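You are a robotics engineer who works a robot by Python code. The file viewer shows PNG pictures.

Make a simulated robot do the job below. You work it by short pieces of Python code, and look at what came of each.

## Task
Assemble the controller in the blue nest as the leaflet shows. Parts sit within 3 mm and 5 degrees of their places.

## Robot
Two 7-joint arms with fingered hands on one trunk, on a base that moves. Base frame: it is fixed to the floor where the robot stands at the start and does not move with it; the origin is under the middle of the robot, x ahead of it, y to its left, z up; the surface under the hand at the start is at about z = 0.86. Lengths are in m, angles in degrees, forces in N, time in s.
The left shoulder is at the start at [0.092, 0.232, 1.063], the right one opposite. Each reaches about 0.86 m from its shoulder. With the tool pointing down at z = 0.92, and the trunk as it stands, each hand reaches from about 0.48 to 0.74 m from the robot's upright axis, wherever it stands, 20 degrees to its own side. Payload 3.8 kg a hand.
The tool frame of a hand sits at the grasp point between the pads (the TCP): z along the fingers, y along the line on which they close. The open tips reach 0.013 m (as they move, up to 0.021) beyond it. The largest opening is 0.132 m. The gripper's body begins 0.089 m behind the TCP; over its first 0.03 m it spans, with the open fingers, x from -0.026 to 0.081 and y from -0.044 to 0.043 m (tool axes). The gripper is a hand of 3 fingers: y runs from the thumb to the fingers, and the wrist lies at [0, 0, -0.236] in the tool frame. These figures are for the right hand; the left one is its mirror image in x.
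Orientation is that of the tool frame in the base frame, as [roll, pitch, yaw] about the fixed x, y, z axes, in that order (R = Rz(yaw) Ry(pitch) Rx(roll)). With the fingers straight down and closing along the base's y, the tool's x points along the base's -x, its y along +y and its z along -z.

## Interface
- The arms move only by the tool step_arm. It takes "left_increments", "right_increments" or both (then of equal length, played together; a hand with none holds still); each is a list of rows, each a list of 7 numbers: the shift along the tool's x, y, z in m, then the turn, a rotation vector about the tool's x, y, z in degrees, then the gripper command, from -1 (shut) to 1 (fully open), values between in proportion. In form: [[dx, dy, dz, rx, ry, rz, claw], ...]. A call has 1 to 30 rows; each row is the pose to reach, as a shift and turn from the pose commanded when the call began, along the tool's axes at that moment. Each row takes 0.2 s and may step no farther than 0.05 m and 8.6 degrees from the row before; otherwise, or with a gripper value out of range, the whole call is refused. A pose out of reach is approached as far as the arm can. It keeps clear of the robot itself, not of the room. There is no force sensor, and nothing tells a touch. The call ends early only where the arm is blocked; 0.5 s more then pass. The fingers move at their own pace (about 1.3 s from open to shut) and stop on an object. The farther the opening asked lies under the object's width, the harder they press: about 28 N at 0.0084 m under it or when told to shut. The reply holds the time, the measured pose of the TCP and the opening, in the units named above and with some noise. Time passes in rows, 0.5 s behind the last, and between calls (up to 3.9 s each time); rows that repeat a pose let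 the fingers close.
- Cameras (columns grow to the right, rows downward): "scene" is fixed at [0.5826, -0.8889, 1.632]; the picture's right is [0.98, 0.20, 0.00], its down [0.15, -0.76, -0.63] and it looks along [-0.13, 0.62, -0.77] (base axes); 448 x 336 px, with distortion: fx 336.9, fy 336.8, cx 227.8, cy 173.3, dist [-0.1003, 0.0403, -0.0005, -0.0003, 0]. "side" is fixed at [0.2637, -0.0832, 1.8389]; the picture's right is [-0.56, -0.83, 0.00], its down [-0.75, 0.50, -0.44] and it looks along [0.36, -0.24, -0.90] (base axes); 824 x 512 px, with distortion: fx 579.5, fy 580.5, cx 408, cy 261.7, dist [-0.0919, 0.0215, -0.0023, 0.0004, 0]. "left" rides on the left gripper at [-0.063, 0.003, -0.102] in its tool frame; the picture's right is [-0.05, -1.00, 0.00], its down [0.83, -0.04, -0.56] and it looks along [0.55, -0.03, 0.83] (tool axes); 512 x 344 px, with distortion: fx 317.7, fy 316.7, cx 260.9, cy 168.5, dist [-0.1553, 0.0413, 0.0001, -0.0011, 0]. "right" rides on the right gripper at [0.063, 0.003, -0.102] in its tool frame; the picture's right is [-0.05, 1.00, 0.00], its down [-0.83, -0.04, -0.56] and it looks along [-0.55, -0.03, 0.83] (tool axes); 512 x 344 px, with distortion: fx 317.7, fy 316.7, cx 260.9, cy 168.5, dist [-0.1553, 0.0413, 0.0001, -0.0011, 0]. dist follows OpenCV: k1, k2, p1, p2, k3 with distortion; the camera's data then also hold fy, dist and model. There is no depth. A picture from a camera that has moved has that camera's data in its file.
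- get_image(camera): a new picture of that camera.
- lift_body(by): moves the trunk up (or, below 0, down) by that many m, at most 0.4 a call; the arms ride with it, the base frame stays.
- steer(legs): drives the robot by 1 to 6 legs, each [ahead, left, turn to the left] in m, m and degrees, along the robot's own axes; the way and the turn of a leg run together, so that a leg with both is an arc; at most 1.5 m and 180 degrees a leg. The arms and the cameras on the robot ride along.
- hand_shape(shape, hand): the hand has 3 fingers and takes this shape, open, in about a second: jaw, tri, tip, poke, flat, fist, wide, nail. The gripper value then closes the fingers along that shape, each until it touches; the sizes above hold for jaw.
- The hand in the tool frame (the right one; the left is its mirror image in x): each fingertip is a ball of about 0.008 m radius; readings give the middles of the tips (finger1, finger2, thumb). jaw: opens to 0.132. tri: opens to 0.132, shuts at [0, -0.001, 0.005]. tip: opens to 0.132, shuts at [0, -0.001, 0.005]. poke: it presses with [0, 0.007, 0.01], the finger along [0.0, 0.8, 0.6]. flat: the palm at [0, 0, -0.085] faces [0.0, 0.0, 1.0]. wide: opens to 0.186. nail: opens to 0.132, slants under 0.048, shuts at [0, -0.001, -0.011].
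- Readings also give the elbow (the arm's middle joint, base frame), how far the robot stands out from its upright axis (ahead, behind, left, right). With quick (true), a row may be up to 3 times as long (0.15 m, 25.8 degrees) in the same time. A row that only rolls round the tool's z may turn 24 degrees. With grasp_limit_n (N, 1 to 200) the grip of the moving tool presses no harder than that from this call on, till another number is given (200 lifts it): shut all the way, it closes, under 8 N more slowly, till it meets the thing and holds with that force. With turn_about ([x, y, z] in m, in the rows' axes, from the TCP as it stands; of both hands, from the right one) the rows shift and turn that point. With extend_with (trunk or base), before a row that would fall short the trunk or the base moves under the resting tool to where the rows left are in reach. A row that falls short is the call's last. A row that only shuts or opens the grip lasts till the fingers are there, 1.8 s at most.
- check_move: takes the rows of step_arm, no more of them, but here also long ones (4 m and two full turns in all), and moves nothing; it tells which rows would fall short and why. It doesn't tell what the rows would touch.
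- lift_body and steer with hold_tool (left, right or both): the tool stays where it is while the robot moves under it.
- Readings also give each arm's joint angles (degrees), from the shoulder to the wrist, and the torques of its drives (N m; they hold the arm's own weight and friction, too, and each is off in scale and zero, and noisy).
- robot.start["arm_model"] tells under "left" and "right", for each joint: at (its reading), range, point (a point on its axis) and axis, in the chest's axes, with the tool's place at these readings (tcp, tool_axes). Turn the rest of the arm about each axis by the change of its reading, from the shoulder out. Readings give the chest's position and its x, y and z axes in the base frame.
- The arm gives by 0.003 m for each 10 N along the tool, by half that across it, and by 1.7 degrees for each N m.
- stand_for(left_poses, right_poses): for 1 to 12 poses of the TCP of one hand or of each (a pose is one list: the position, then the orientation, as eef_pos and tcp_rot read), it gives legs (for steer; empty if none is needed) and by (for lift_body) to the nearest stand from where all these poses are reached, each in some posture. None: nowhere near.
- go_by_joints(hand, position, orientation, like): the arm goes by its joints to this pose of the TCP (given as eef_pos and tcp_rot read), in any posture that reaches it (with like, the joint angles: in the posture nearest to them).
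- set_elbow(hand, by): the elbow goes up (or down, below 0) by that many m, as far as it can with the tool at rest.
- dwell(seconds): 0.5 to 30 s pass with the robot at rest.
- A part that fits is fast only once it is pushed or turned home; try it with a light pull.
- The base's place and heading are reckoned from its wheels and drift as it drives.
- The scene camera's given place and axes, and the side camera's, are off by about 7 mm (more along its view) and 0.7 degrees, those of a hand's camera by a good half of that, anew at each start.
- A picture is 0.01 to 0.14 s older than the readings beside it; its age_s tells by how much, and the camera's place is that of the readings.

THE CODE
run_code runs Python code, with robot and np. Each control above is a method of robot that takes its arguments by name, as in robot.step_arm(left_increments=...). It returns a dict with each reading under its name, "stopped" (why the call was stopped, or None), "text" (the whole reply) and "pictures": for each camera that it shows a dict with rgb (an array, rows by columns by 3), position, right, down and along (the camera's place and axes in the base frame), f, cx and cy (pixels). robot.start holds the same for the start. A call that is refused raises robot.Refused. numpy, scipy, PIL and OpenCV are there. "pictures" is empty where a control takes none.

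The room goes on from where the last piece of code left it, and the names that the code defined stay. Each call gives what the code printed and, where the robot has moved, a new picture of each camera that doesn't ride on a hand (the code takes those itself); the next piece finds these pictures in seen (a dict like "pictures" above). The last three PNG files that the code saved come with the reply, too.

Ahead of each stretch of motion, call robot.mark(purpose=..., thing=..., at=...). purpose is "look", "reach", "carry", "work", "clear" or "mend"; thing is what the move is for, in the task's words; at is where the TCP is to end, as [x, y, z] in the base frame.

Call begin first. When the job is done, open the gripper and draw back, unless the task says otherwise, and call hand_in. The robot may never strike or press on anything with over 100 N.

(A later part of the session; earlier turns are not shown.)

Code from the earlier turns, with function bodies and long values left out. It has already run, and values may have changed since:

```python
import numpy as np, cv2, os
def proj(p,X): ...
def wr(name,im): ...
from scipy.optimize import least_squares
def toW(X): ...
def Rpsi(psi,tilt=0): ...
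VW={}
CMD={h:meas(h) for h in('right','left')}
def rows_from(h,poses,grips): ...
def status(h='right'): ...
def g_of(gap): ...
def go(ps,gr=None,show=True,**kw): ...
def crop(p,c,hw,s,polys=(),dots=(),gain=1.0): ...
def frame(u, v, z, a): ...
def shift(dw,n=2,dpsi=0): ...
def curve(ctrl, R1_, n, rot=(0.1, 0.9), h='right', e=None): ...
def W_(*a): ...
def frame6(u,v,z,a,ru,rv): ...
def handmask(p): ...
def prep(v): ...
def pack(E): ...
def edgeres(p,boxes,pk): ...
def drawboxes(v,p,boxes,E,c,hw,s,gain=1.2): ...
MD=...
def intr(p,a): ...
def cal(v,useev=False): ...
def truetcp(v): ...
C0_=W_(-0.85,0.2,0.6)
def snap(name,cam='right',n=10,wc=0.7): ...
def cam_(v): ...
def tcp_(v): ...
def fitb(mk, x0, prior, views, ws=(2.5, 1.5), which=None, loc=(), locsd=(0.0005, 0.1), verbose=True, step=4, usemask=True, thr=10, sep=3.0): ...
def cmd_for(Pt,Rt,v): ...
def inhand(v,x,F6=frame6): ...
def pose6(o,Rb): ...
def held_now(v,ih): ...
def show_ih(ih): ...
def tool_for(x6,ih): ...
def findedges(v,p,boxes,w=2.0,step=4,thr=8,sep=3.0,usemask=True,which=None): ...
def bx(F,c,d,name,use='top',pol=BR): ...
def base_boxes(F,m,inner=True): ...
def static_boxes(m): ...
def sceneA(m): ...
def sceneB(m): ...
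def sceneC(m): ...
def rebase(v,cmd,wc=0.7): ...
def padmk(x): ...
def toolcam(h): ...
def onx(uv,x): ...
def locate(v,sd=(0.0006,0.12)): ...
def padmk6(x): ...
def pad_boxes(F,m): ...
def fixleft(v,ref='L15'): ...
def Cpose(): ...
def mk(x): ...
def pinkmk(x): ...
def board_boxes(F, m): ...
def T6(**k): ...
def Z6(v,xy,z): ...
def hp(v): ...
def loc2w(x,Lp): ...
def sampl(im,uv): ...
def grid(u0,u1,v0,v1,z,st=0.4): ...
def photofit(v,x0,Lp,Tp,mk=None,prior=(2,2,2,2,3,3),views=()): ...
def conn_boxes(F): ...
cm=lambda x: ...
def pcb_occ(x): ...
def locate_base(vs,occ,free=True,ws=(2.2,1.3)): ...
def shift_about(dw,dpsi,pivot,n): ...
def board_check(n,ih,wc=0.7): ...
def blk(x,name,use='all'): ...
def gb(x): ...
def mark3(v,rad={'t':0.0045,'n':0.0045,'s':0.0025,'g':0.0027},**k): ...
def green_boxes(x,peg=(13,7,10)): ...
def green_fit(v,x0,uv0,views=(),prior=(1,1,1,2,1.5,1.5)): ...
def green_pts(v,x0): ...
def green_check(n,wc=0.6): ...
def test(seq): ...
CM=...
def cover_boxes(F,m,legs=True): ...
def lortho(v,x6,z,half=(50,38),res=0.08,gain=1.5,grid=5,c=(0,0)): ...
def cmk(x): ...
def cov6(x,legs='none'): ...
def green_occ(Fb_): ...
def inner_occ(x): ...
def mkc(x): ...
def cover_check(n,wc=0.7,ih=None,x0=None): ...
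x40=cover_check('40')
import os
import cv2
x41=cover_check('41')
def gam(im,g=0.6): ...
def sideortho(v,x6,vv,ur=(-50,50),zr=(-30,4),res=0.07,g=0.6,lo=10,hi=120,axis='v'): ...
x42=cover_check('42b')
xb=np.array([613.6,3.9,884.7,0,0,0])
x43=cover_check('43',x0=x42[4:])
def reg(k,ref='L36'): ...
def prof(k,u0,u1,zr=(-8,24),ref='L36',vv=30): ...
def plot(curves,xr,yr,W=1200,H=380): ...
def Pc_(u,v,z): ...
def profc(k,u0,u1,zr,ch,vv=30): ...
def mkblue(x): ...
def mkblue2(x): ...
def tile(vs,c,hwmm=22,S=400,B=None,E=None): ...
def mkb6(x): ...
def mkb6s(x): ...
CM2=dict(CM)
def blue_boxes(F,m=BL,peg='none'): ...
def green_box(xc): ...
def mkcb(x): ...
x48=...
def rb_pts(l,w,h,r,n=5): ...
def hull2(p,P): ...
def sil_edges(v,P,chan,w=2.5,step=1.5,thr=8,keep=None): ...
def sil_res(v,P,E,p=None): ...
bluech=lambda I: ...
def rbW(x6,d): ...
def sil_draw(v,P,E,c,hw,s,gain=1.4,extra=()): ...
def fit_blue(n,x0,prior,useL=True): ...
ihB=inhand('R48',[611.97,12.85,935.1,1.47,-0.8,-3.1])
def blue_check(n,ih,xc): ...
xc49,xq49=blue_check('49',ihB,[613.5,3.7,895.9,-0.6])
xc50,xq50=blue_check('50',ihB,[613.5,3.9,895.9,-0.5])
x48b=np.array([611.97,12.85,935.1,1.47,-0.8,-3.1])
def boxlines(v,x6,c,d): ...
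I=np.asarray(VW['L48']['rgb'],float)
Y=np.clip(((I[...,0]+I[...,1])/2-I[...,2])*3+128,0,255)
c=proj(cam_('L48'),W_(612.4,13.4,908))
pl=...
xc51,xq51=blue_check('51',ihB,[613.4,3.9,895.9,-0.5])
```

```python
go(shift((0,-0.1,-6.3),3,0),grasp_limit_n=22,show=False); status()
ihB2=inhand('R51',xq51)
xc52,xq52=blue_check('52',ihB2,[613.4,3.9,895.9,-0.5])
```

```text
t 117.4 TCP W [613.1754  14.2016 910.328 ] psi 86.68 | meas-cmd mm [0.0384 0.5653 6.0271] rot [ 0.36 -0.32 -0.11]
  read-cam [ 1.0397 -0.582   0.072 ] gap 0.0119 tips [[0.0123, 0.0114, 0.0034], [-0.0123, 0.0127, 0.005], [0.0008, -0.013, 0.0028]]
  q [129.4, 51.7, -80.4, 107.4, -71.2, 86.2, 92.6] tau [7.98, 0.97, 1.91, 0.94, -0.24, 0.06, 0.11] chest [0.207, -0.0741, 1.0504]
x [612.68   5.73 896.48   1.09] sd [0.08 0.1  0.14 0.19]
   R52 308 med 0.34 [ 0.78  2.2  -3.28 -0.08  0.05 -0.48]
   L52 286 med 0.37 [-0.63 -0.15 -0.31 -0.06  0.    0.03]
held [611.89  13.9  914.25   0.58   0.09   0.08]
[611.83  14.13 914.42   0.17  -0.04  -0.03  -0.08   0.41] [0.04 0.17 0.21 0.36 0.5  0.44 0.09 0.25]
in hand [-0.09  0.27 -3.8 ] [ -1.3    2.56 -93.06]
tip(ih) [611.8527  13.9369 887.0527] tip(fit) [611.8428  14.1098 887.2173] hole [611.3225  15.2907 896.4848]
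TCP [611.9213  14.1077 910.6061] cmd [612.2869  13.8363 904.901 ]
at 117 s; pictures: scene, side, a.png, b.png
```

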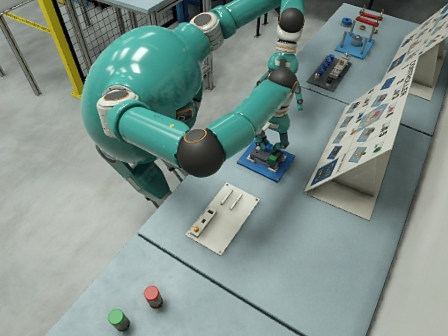

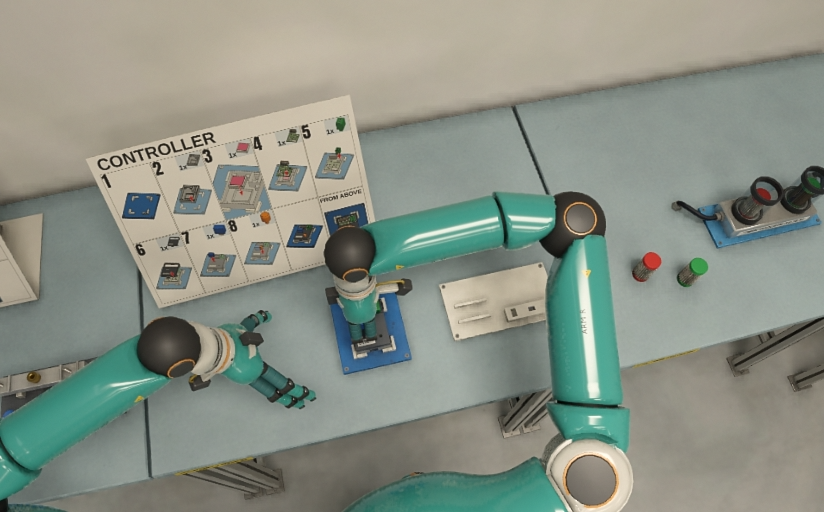

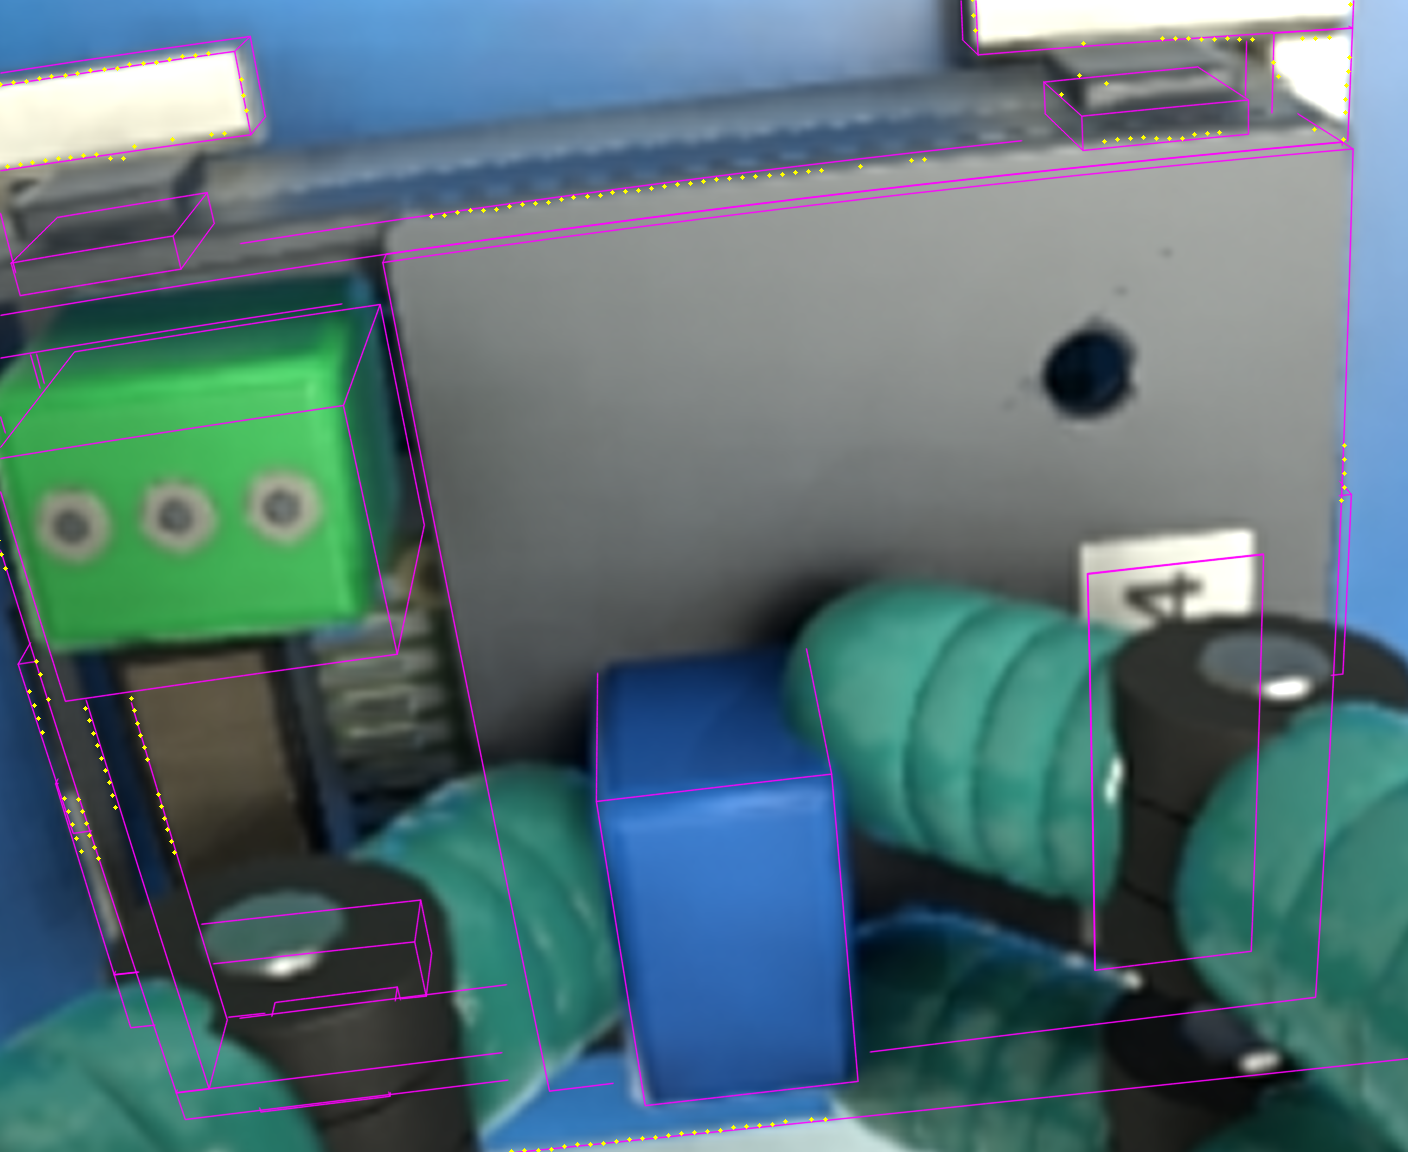

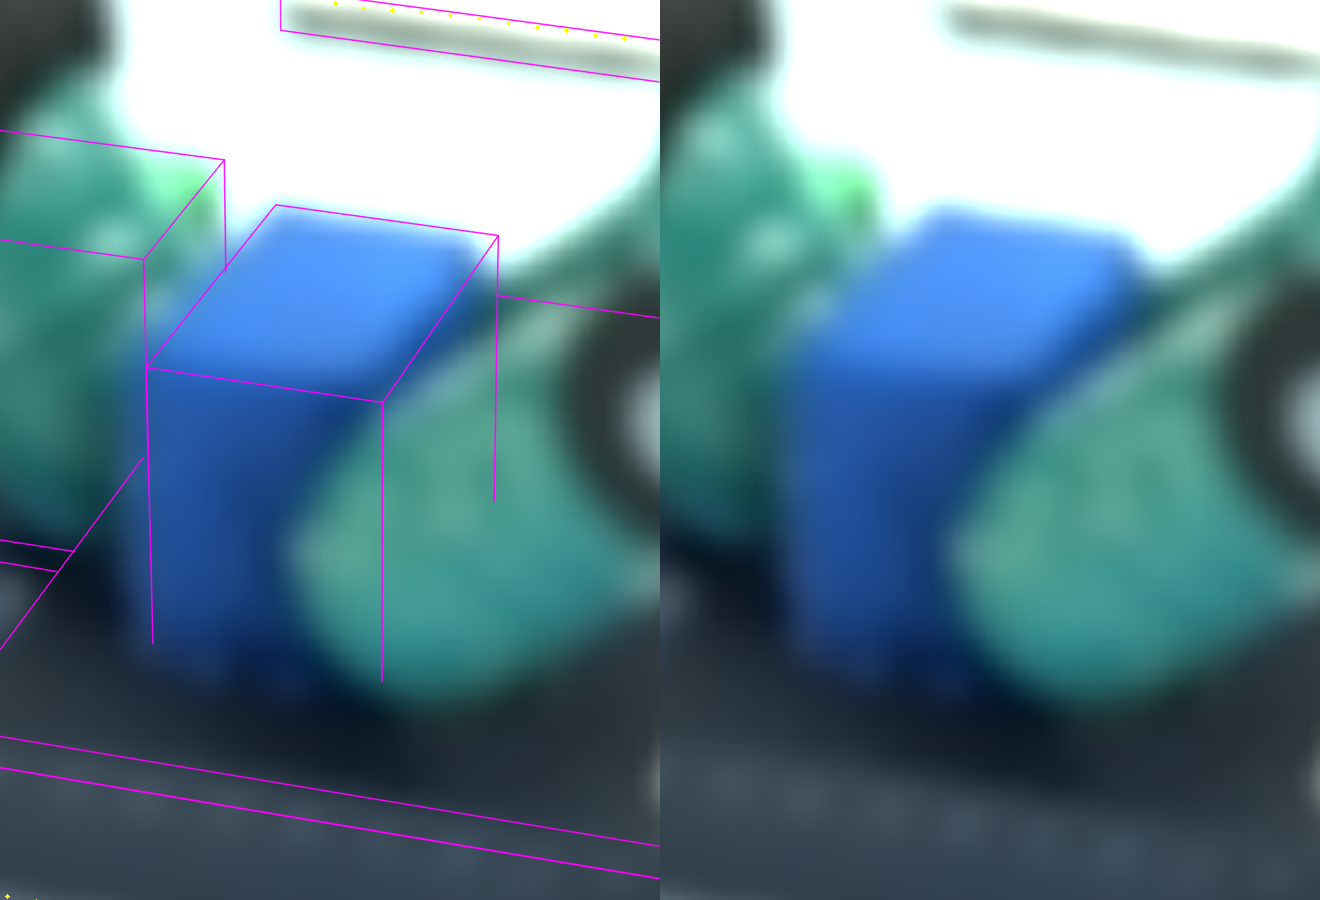

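```python
def blue_check(n,ih,xc,wc=0.7,new=True):
    if new: snap('R'+n,n=20,wc=wc); snap('L'+n,'left',n=20); fixleft('L'+n)
    xh=held_now('R'+n,ih)
    def mk(x): 
        b=blue_boxes(frame6(*xh)); b[0].use='none'
        return static_boxes(MD)+cover_boxes(frame(*x[:4]),CM2)+green_box(x)+b
    x,E,B=fitb(mk,xc,[1,1,1.0,1],['R'+n,'L'+n],ws=(3,2,1.3),loc=('R'+n,'L'+n),locsd=(0.0006,0.12),step=2,sep=2.0)
    xh=held_now('R'+n,ih); print('held',xh.round(2)); xq,Es=fit_blue(n,xh,[1,1,0.3,2,0.5,1]); B=mk(x)
    print('block top over cover %.2f'%(xq[2]-x[2]),'TCP',toW(tcp_('R'+n)[0])*1000,'cmd',toW(CMD['right'][0]+C0_)*1000)
    wr('a.png',drawboxes('R'+n,cam_('R'+n),B,E['R'+n],(258,95),(110,90),6.4,1.5))
    return x,xq
xc52,xq52=blue_check('52',ihB2,[613.4,3.9,895.9,-0.5],wc=0)
go(shift((0,0,8.8),4,0),grasp_limit_n=16,show=False); status()
xc53,xq53=blue_check('53',inhand('R52',xq52),[613.4,3.9,897.5,-0.5],wc=0.5)
ks=['L46','L52','L53']
wr('b.png',np.vstack([sideortho(k,xb,30,zr=(-20,14),res=0.085,hi=150) for k in ks]))
wr('c.png',np.vstack([plot([(k,*profc(k,-18,14,(-22,16),ch)) for k in ks],(-22,16),yr) for ch,yr in[((1,0,0),(0,120)),((-1,0,1),(-10,80))]]))
```

```text
x [613.17   4.04 895.76  -0.71] sd [0.07 0.08 0.14 0.13]
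   R52 337 med 0.21 [0.74 0.66 0.07 0.1  0.01 0.04]
   L52 295 med 0.32 [-0.52 -0.21 -0.08 -0.07 -0.01  0.07]
held [612.46  14.49 914.22   0.13  -0.08   0.36]
[612.36  14.6  914.58  -0.13  -0.19   0.41  -0.12   0.14] [0.04 0.18 0.23 0.35 0.5  0.44 0.09 0.22]
in hand [ 0.03  0.31 -4.  ] [ -1.29   2.4  -93.2 ]
block top over cover 18.82 TCP [612.476   14.6931 910.5725] cmd [612.2869  13.8363 904.901 ]
t 118.7 TCP W [613.5121  13.4396 913.7959] psi 86.69 | meas-cmd mm [ 0.3752 -0.1967  0.6949] rot [ 0.07 -0.11 -0.09]
  read-cam [-0.0005  0.3384 -1.4959] gap 0.011 tips [[0.0124, 0.0113, 0.0055], [-0.0123, 0.0127, 0.005], [0.0008, -0.013, 0.0028]]
  q [129.7, 51.8, -80.2, 107.2, -70.8, 86.7, 92.5] tau [14.29, 4.17, 6.28, -0.26, 0.09, 0.18, 0.09] chest [0.2077, -0.0744, 1.0503]
x [613.41   3.04 897.04  -0.82] sd [0.07 0.07 0.14 0.1 ]
   R53 306 med 0.21 [ 0.32 -0.08  0.46  0.15 -0.02  0.02]
   L53 288 med 0.37 [-0.15 -0.41 -0.06 -0.12  0.02  0.06]
held [612.5   13.54 917.19  -0.12  -0.54   0.59]
[612.66  13.31 916.67   0.12  -0.62  -0.15  -0.18  -0.1 ] [0.04 0.18 0.25 0.33 0.49 0.48 0.09 0.22]
in hand [ 0.26  0.11 -3.5 ] [ -1.39   3.13 -93.45]
block top over cover 19.63 TCP [612.5983  13.6067 913.1769] cmd [612.2869  13.8363 913.701 ]
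at 119 s; pictures: scene, side, a.png, b.png, c.png
```

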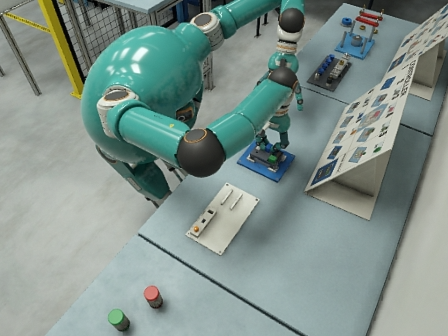

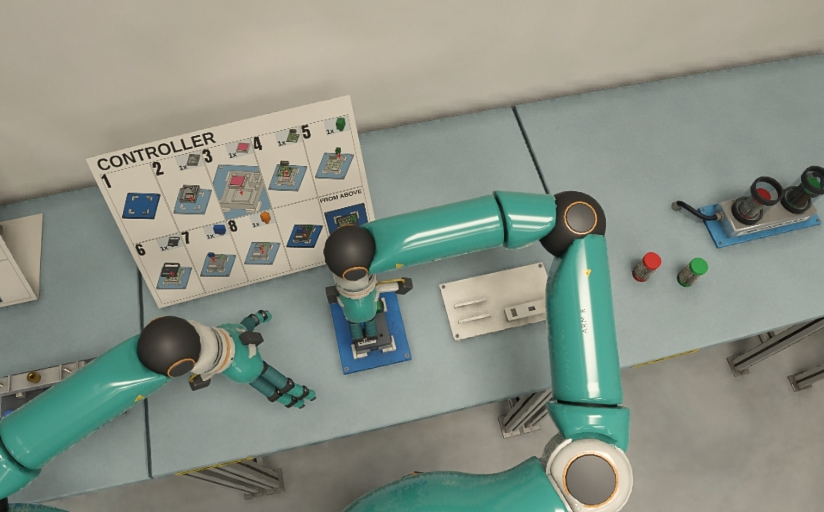

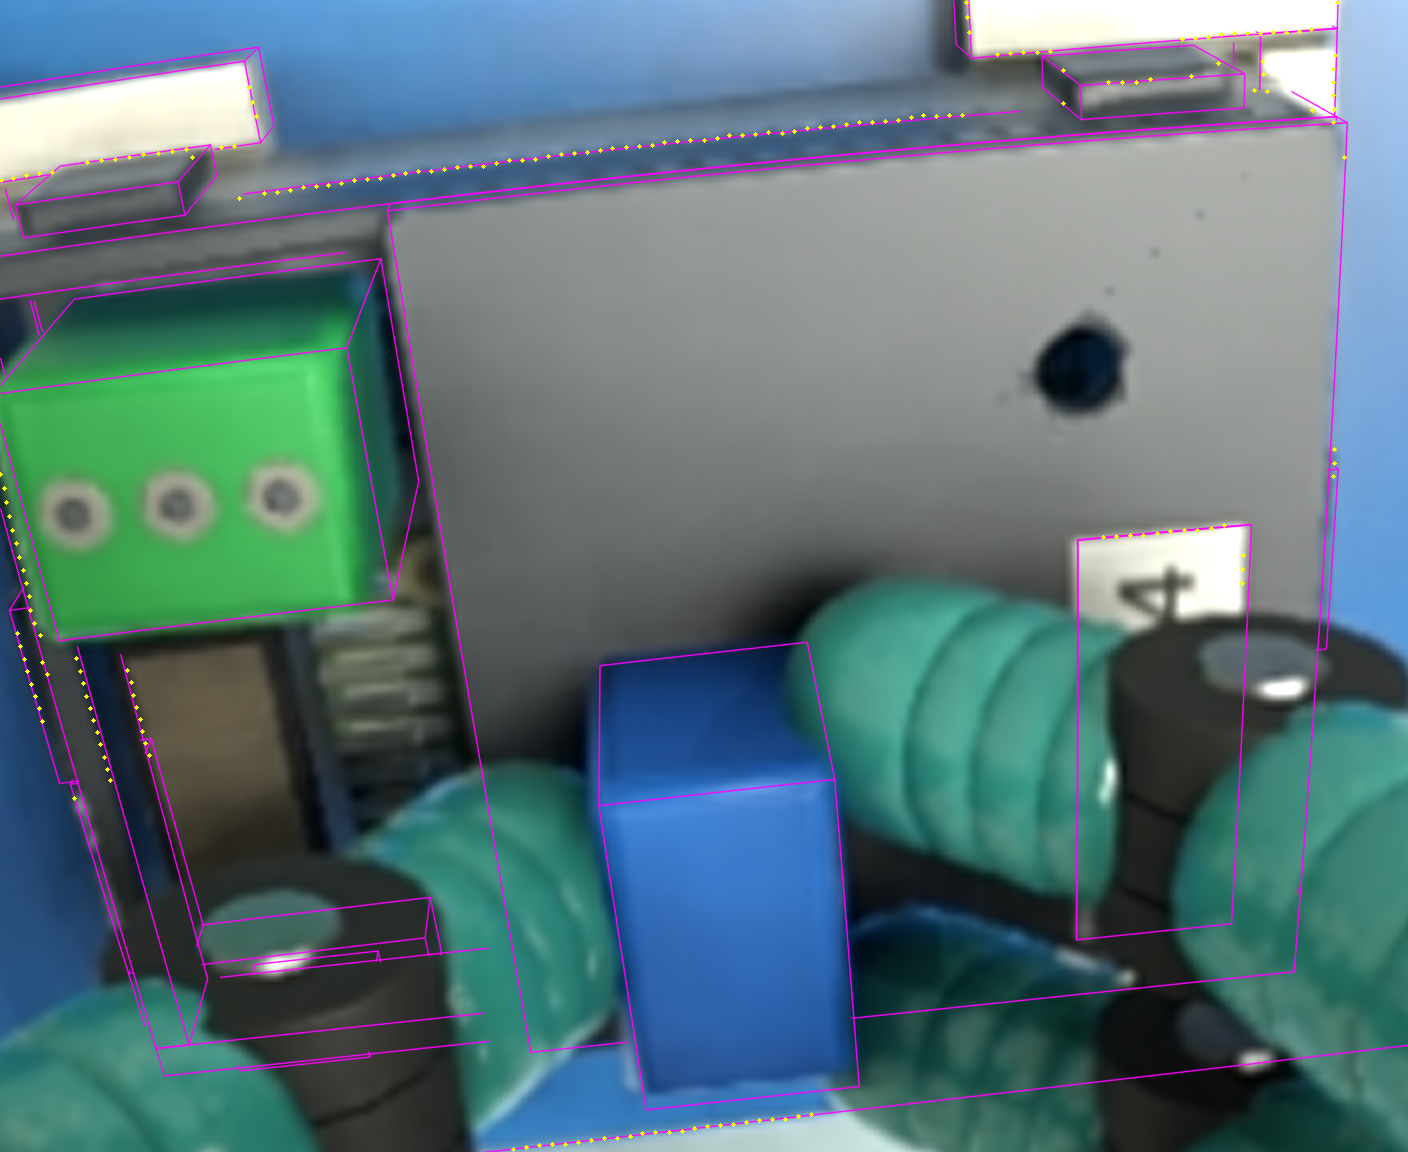

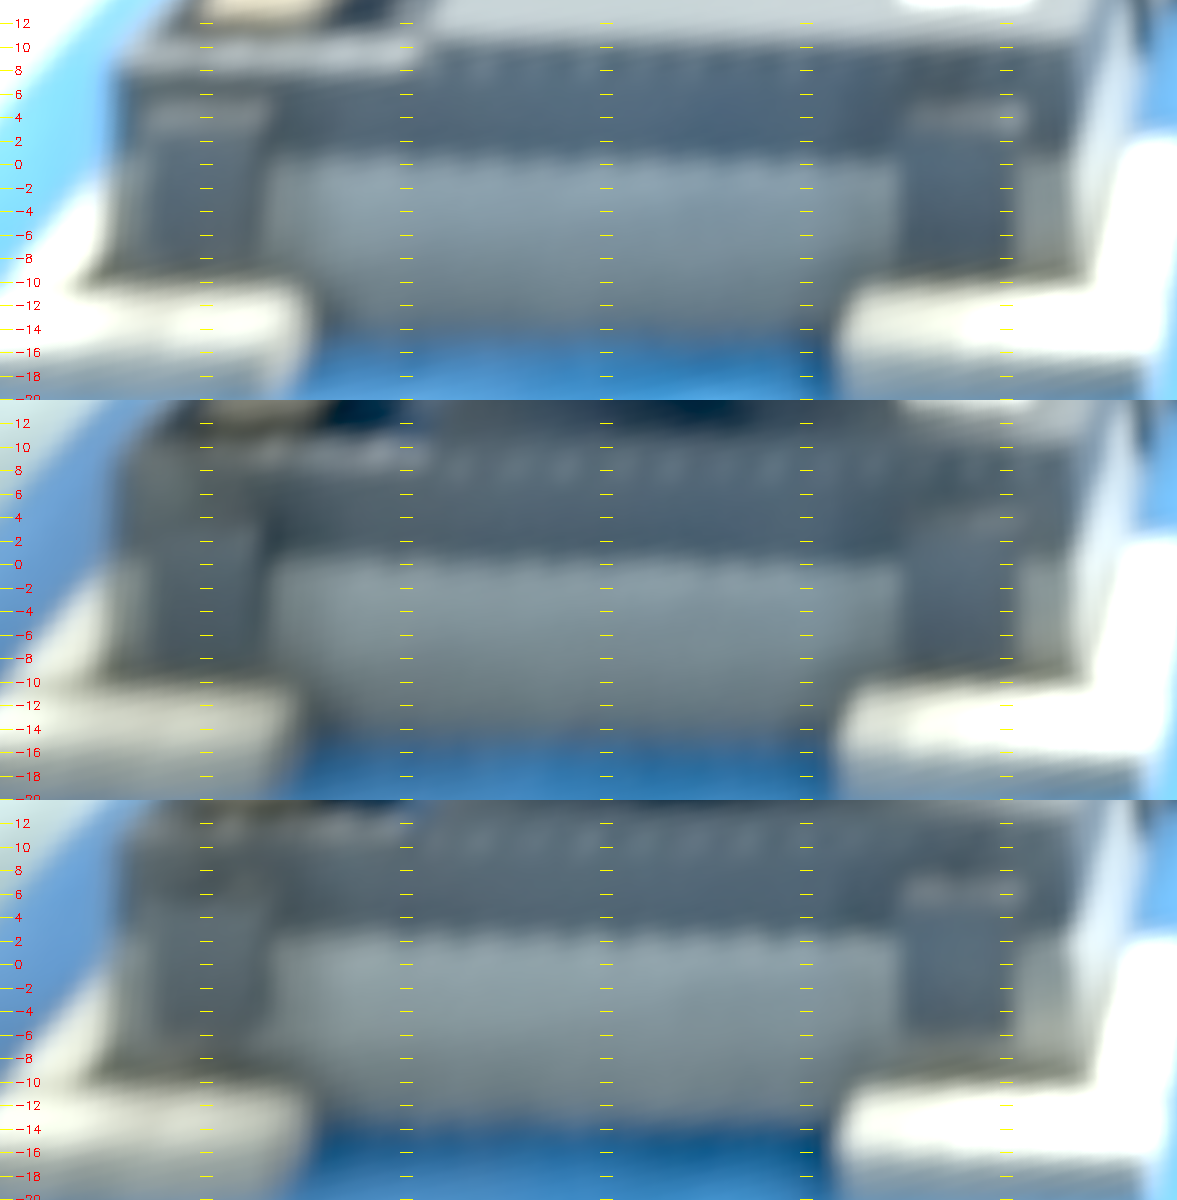

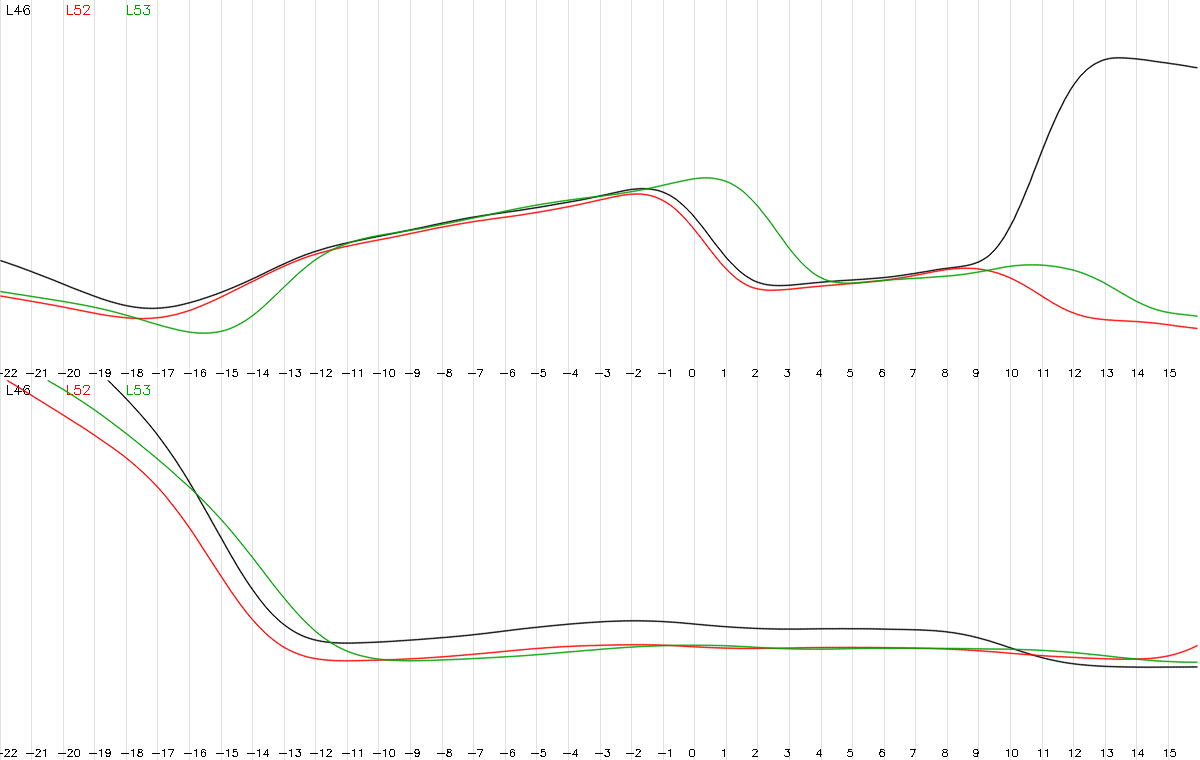

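```python
def cyl_pts(d,h,r,n=36):
    a=np.linspace(0,2*np.pi,n,endpoint=False); P=[]
    for b in np.linspace(0,np.pi/2,5):
        rr=d/2-r+r*np.cos(b); P.append(np.stack([rr*np.cos(a),rr*np.sin(a),np.full(n,-r+r*np.sin(b))],-1))
    P.append(np.stack([d/2*np.cos(a),d/2*np.sin(a),np.full(n,-h)],-1))
    return np.vstack(P)
orch=lambda I:I[...,0]*0.6+I[...,1]*0.4-I[...,2]
def kW(x6,d): return loc2w(x6,cyl_pts(*d))
vs=['R2','R4','R17','R46','R47']; x=np.array([579.3,-314.3,890,12.5,11,1.5])
for it in range(3):
    Es={v:sil_edges(v,kW(np.r_[x[:3],0,0,0],x[3:]),orch,thr=15) for v in vs}
    def f(y):
        x=y[:6]; r=[sil_res(v,kW(np.r_[x[:3],0,0,0],x[3:]),Es[v]-y[6+2*i:8+2*i])/0.3/2 for i,v in enumerate(vs)]
        return np.concatenate(r+[y[6:]/0.7,[(x[2]-x[4]-879)/0.5]])
    s=least_squares(f,np.r_[x,np.zeros(10)],loss='soft_l1'); x=s.x[:6]; print(s.x.round(2))
xk=x.copy()
o=[]
for v in vs[:4]:
    p=cam_(v); c=W_(x[0],x[1],885); q=proj(p,c); hw=int(0.012/np.linalg.norm(c-p['position'])*p['f'])
    o.append(cv2.resize(sil_draw(v,kW(np.r_[x[:3],0,0,0],x[3:]),Es[v],q,(hw,hw),190/hw,1.2),(380,380)))
wr('a.png',np.hstack(o))
# round hole in cover frame
def hole_fit(v,x6,c0=(-26.1,-15.9),d0=5.3):
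    x=np.array([c0[0],c0[1],d0]); a=np.linspace(0,2*np.pi,40,endpoint=False)
    def P(x): return loc2w(x6,np.stack([x[0]+x[2]/2*np.cos(a),x[1]+x[2]/2*np.sin(a),0*a],-1))
    for it in range(2):
        E=sil_edges(v,P(x),lambda I:-I.mean(-1),w=2.5,step=1,thr=10); x=least_squares(lambda x:sil_res(v,P(x),E)/0.3,x,loss='soft_l1').x
    return x,toW(P(x).mean(0))*1000
for v,x6 in[('R40',x40[4:]),('R41',x41[4:]),('R42b',x42[4:]),('R43',x43[4:]),('R48',np.r_[x48[:4],0,0]),('R49',np.r_[xc49,0,0]),('R50',np.r_[xc50,0,0]),('R51',np.r_[xc51,0,0]),('R52',np.r_[xc52,0,0]),('R53',np.r_[xc53,0,0])]:
    print(v,*[a.round(2) for a in hole_fit(v,x6)])
os.remove('b.png');os.remove('c.png')
```

```text
[ 579.51 -314.61  892.71   11.59   13.51    6.06   -0.11   -0.32    0.24    0.41   -0.03   -0.81    0.29    0.2     0.25    0.09]
[ 579.51 -314.62  892.5    11.56   13.35    5.85    0.01   -0.28    0.2     0.47   -0.03   -0.6     0.27    0.17    0.26    0.04]
[ 579.51 -314.62  892.5    11.56   13.34    5.84    0.01   -0.27    0.2     0.47   -0.04   -0.61    0.26    0.17    0.26    0.05]
R40 [-26.33 -15.87   5.2 ] [587.28 -11.57 906.62]
R41 [-26.11 -15.79   5.56] [587.82 -12.32 900.1 ]
R42b [-26.15 -15.98   5.33] [587.46 -12.2  896.15]
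R43 [-26.12 -15.84   5.34] [587.38 -12.13 896.07]
R48 [-26.09 -16.1    5.43] [587.05 -11.8  895.75]
R49 [-26.06 -16.09   5.51] [587.2  -11.8  895.86]
R50 [-25.85 -16.09   5.5 ] [587.18 -11.81 895.91]
R51 [-25.88 -16.09   5.46] [587.11 -11.77 895.81]
R52 [-25.86 -16.11   5.48] [587.11 -11.74 895.76]
R53 [-25.82 -16.12   5.46] [587.36 -12.71 897.04]
at 119 s; pictures: a.png
```

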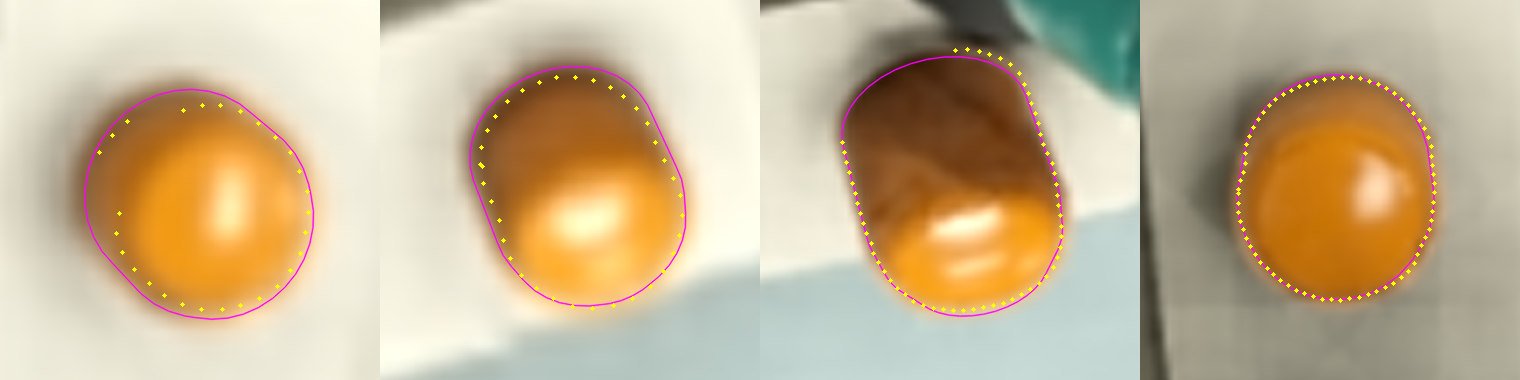

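```python
vs=['R2','R4','R17','R18','R46','R47']
bch=lambda I:-I[...,2]
for rr in(1.0,2.0,3.0):
    x=np.array([579.5,-314.6,890.5,12.3,11.5])
    def mkkeep(v):
        m=prep(v)[1]; return lambda c: not m[int(c[1]),int(c[0])]
    for it in range(3):
        Es={v:sil_edges(v,kW(np.r_[x[:3],0,0,0],[x[3],x[4],rr]),bch,thr=25,w=2,keep=mkkeep(v) if v in('R18',) else None) for v in vs}
        vv=[v for v in vs if len(Es[v])]
        def f(y):
            x=y[:5]; r=[(sil_res(v,kW(np.r_[x[:3],0,0,0],[x[3],x[4],rr]),Es[v]-y[6+2*i:8+2*i])-y[5])/0.3/2 for i,v in enumerate(vv)]
            return np.concatenate(r+[y[6:]/0.7,[y[5]/0.3]])
        s=least_squares(f,np.r_[x,np.zeros(1+2*len(vv))],loss='soft_l1'); x=s.x[:5]
    print(rr,s.cost.round(1),s.x.round(2),'bottom',x[2]-x[4])
    if rr==2.0:
        o=[]
        for v in vs[:5]:
            p=cam_(v); c=W_(x[0],x[1],885); q=proj(p,c); hw=int(0.012/np.linalg.norm(c-p['position'])*p['f'])
            a=np.linspace(0,2*np.pi,40); ex=[proj(p,np.array([W_(x[0]+(x[3]/2-k*rr)*np.cos(t),x[1]+(x[3]/2-k*rr)*np.sin(t),x[2]-(1-k)*rr) for t in a])) for k in(0,1)]
            o.append(np.vstack([cv2.resize(sil_draw(v,kW(np.r_[x[:3],0,0,0],[x[3],x[4],rr]),Es[v] if len(Es[v]) else [],q,(hw,hw),160/hw,1.2,extra=ex),(320,320)),cv2.resize(crop(VW[v],q,(hw,hw),160/hw,gain=1.0),(320,320))]))
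        wr('a.png',np.hstack(o))
# holder
def mkh(x): return [bx(frame(x[0],x[1],x[2],-0.3),(0,0,-(x[2]-866)/2),(x[3],x[4],x[2]-866),'holder','top',None)]
xh_,E,B=fitb(mkh,[579.5,-284,879,26,92],[2,3,2,3,5],['R2','R4','R17','R18','R46'],ws=(4,2,1.3),step=3,sep=2.0,thr=6)
wr('b.png',drawboxes('R46',cam_('R46'),B,E['R46'],(258,115),(80,110),5,1.2))
wr('c.png',drawboxes('R17',cam_('R17'),B,E['R17'],proj(cam_('R17'),W_(579.5,-284,879)),(110,60),6,1.0))
```

```text
1.0 40.2 [ 579.35 -314.66  889.08   11.36   10.74    0.16   -0.64   -0.32   -0.22   -0.2    -0.01    0.38   -0.14    0.14    0.26   -0.14    0.18   -0.19] bottom 878.3442352220886
2.0 35.9 [ 579.34 -314.64  889.68   11.44   11.26    0.14   -0.63   -0.32   -0.17   -0.17    0.02    0.27   -0.06    0.07    0.24   -0.08    0.17   -0.13] bottom 878.425047545221
3.0 34.1 [ 579.35 -314.62  890.3    11.54   11.82    0.1    -0.58   -0.31   -0.14   -0.15    0.06    0.18    0.      0.02    0.23   -0.03    0.17   -0.1 ] bottom 878.4771818983885
x [ 579.59 -282.61  878.77   24.     91.08] sd [0.05 0.08 0.08 0.08 0.16]
   R2 57 med 0.45 
   R4 55 med 0.38 
   R17 81 med 0.19 
   R18 58 med 0.14 
   R46 77 med 0.12
at 119 s; pictures: a.png, b.png, c.png
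```

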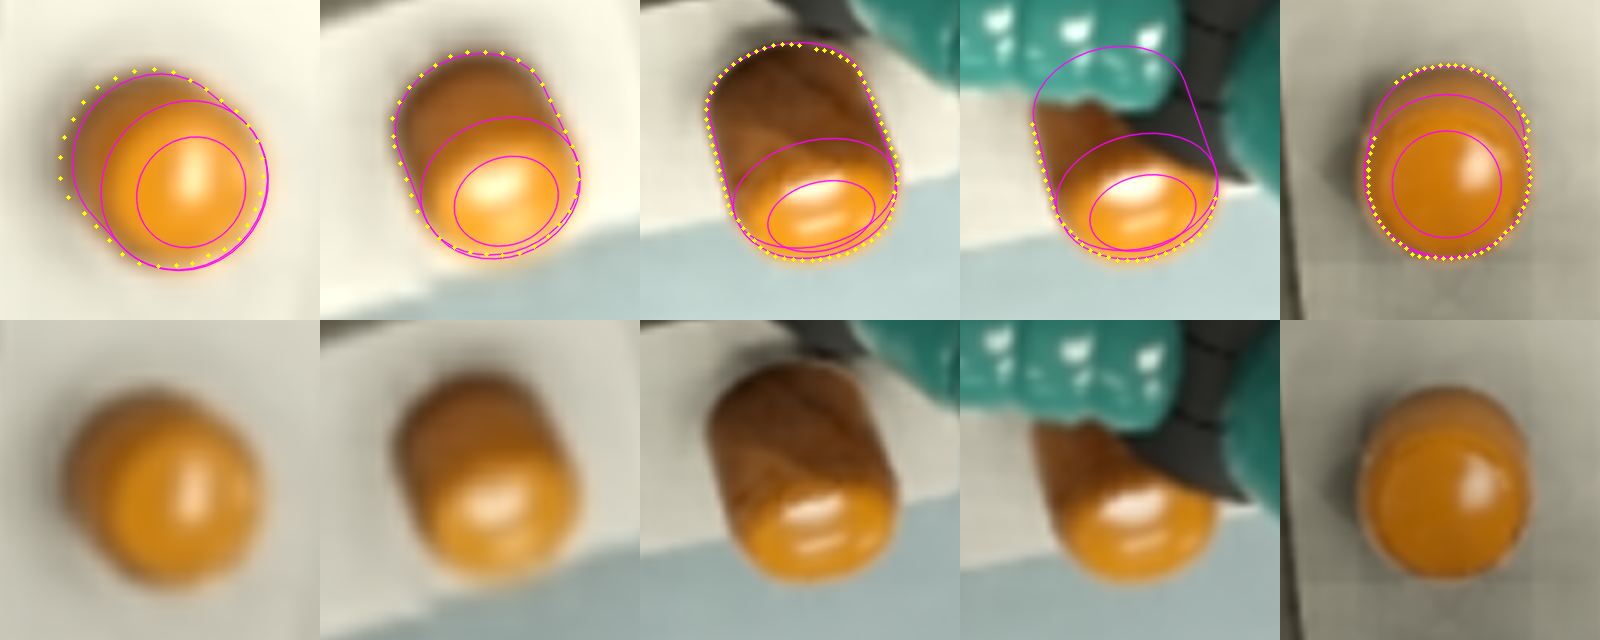

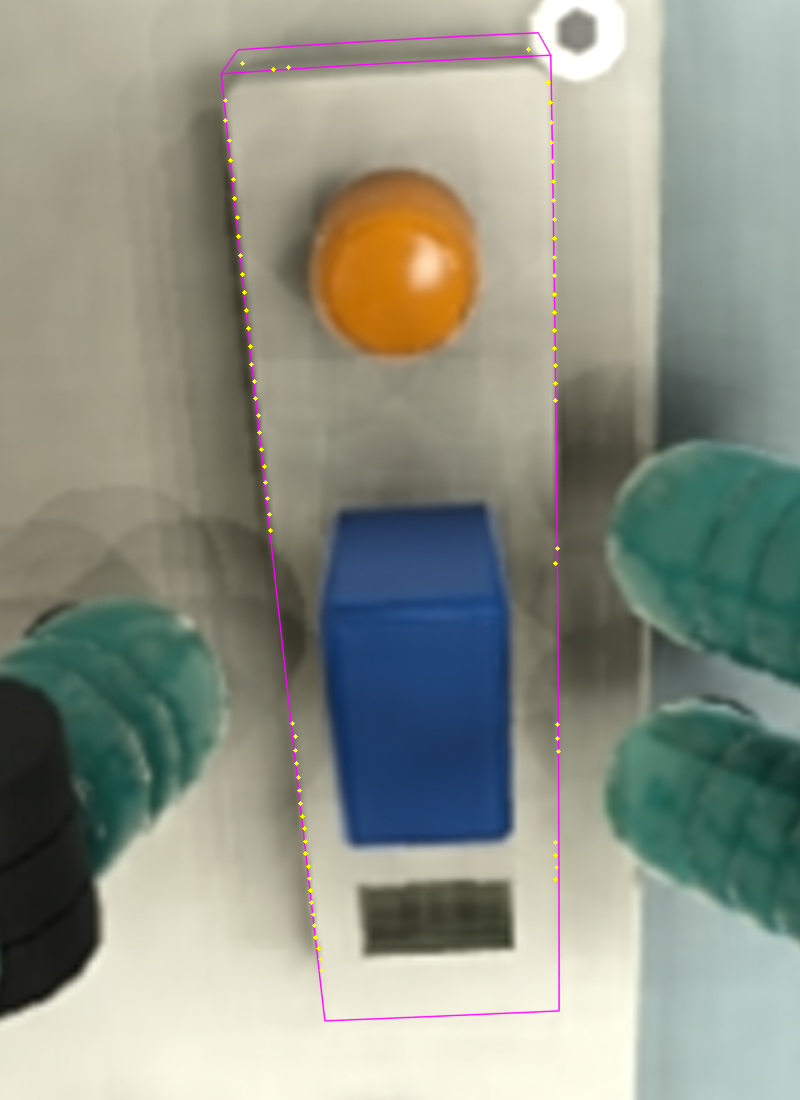

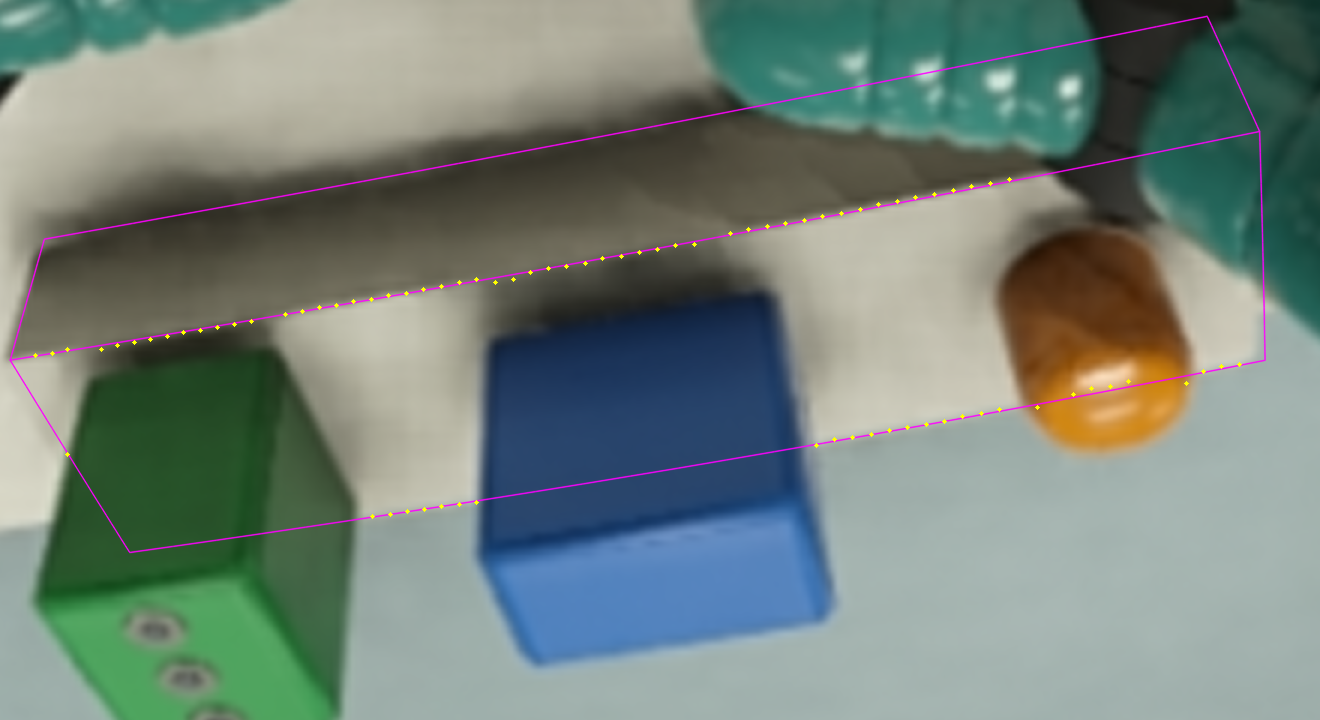

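```python
print([ (j['at'],j['range']) for j in robot.start['arm_model']['right']['joints']] if 'joints' in robot.start['arm_model']['right'] else robot.start['arm_model']['right'].keys())
P0,R0=CMD['right']; w0=toW(P0+C0_)*1000
ps1=[(Pc_(w0[0],w0[1]+0.2,z),R0) for z in(912,910.4,910.4,910.8,913,918)]
gr1=[-1,-1,g_of(0.020),g_of(0.026),g_of(0.026),g_of(0.026)]
sv=CMD['right']; CMD['right']=ps1[-1]
ctrl=[Pc_(w0[0],w0[1],934),Pc_(w0[0]-1,w0[1]-4,953),Pc_(597,-150,956),Pc_(583,-309,945),Pc_(582.75,-314.6,920),Pc_(582.75,-314.6,893.3)]
t=np.arange(1,25)/24; e=np.interp(t,np.linspace(0,1,200),np.cumsum(np.interp(np.linspace(0,1,200),[0,.25,.6,.85,1],[0.35,1,1,0.5,0.12]))); e/=e[-1]
ps2=curve(ctrl,Rpsi(90),24,rot=(0.15,0.7),e=e); CMD['right']=sv
ps=ps1+ps2; gr=gr1+list(np.interp(np.arange(24),[0,6,12,23],[g_of(0.026),g_of(0.026),g_of(0.016),g_of(0.016)]))
for p,R in ps: print(np.round(toW(p+C0_)*1000,1),end=' ')
print(robot.check_move(right_increments=rows_from('right',ps,gr))['text'][:400])
```

```text
dict_keys(['at', 'range', 'point', 'axis', 'slides', 'tcp', 'tool_axes'])
[612.3  14.  912. ] [612.3  14.  910.4] [612.3  14.  910.4] [612.3  14.  910.8] [612.3  14.  913. ] [612.3  14.  918. ] [612.2  13.7 927.9] [612.   12.6 939.2] [611.    4.2 948.3] [609.5 -11.5 951.2] [607.8 -29.8 952.9] [605.9 -50.5 954. ] [603.9 -72.3 954.5] [602.  -94.1 954.8] [ 600.1 -115.9  954.8] [ 598.1 -137.7  954.5] [ 596.2 -159.5  954. ] [ 594.3 -181.3  953.2] [ 592.3 -203.1  952.1] [ 590.4 -224.8  950.8] [ 588.5 -246.2  949.2] [ 586.8 -265.8  947.2] [ 585.3 -283.4  944.5] [ 583.9 -299.1  940.8] [ 582.9 -311.2  933.9] [ 582.8 -313.5  921.7] [ 582.8 -314.2  911.2] [ 582.8 -314.5  902.9] [ 582.8 -314.6  896.9] [ 582.8 -314.6  893.3] every row is in reach
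right fingertips at the last pose, as now bent (base frame): [[0.417, -0.51, 0.888], [0.424, -0.487, 0.888], [0.444, -0.508, 0.89]]
at 119 s; pictures: scene, side
```

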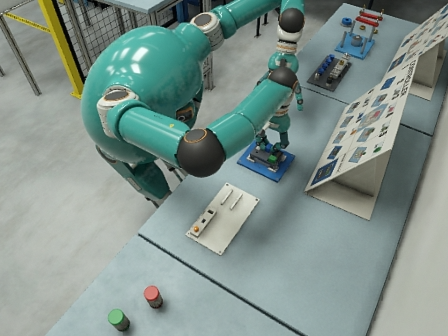

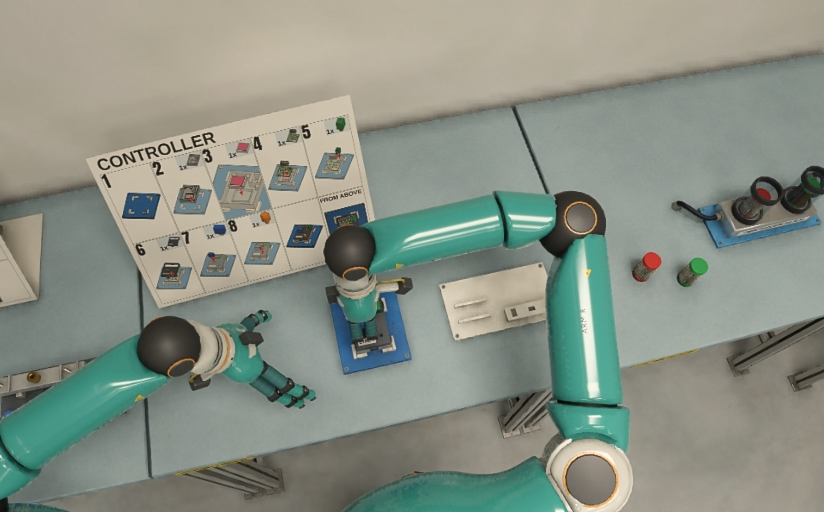

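```python
print(robot.start['arm_model']['right']['range'])
robot.mark(purpose='clear',thing='blue block',at=W_(612.3,14,928).tolist())
go(ps[:7],gr=gr[:7],show=False)
robot.mark(purpose='reach',thing='orange knob',at=W_(582.75,-314.6,893.3).tolist())
go(ps[7:],gr=gr[7:],show=False); status()
snap('R54',n=20); snap('L54','left',n=20); fixleft('L54')
KD=[11.7,11.0,1.8]
def mkh2(x): return static_boxes(MD)+[bx(frame(579.59,-282.0,878.75,-0.3),(0,0,-6.4),(24,90.4,12.8),'holder',(3,5) if False else 'top',None),bx(frame(579.45,-314.6,889.7,0),(0,0,-5.5),(12,12,11),'k','none',None)]
_,E,B=fitb(mkh2,[0],[1],['R54'],ws=(3,1.5),step=3,sep=2.0,loc=('R54',),locsd=(0.0005,0.1))
def fit_knob(n,x0,prior,useL=False,w=2):
    xq=np.array(x0,float); vs=['R'+n]+(['L'+n] if useL else [])
    for it in range(3):
        Es={v:sil_edges(v,kW(xq,KD),lambda I:I[...,0]-I[...,2]*0.6-I[...,1]*0.4,w=w,thr=20) for v in vs}
        def f(y):
            x=y[:6]; return np.concatenate([(sil_res(v,kW(x,KD),Es[v])-y[6+i])/(0.6,1.5)[i] for i,v in enumerate(vs)]+[(x-x0)/np.array(prior),y[6:]/0.5])
        s=least_squares(f,np.r_[xq,np.zeros(len(vs))],loss='soft_l1'); xq=s.x[:6]
    print('knob',s.x.round(2),np.sqrt(np.diag(np.linalg.inv(s.jac.T@s.jac))).round(2)); show_ih(inhand('R'+n,xq))
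    return xq,Es
xk54,Es=fit_knob('54',[579.45,-314.6,889.7,0,0,0],[1,1,0.1,0.01,0.3,0.3]); print('TCP',toW(tcp_('R54')[0])*1000)
wr('a.png',sil_draw('R54',kW(xk54,KD),Es['R54'],(260,135),(80,60),8,1.4))
wr('b.png',crop(VW['L54'],(256,150),(110,90),6,gain=1.2)[::-1,::-1])
```

```text
[[-66.0, 170.0], [-23.0, 147.0], [-147.0, 147.0], [2.0, 144.0], [-164.0, 164.0], [-115.0, 115.0], [-172.0, 172.0]]
t 126.1 TCP W [ 582.992  -313.276   893.0148] psi 89.99 | meas-cmd mm [-0.608   1.524   0.3148] rot [ 0.12  0.28 -0.01]
  read-cam [ 0.4946 -1.8518 -0.2148] gap 0.0175 tips [[0.0111, 0.0162, 0.0051], [-0.012, 0.0162, 0.0046], [0.0006, -0.017, 0.0035]]
  q [110.7, 112.2, -75.1, 130.1, -73.3, 85.2, 49.6] tau [4.98, 2.71, 4.83, 0.22, 0.09, 0.21, 0.1] chest [0.2076, -0.0743, 1.0503]
x [0.] sd [1.]
   R54 272 med 0.15 [ 0.19  0.45  1.01  0.13 -0.01  0.05]
knob [ 579.43 -314.5   889.7    -0.     -0.03    0.24    0.02] [0.07 0.1  0.1  0.01 0.3  0.41 0.11]
in hand [1.01 3.25 2.8 ] [ -0.02   0.05 -90.06]
TCP [ 582.6934 -313.4972  892.4835]
at 126 s; pictures: scene, side, a.png, b.png
```

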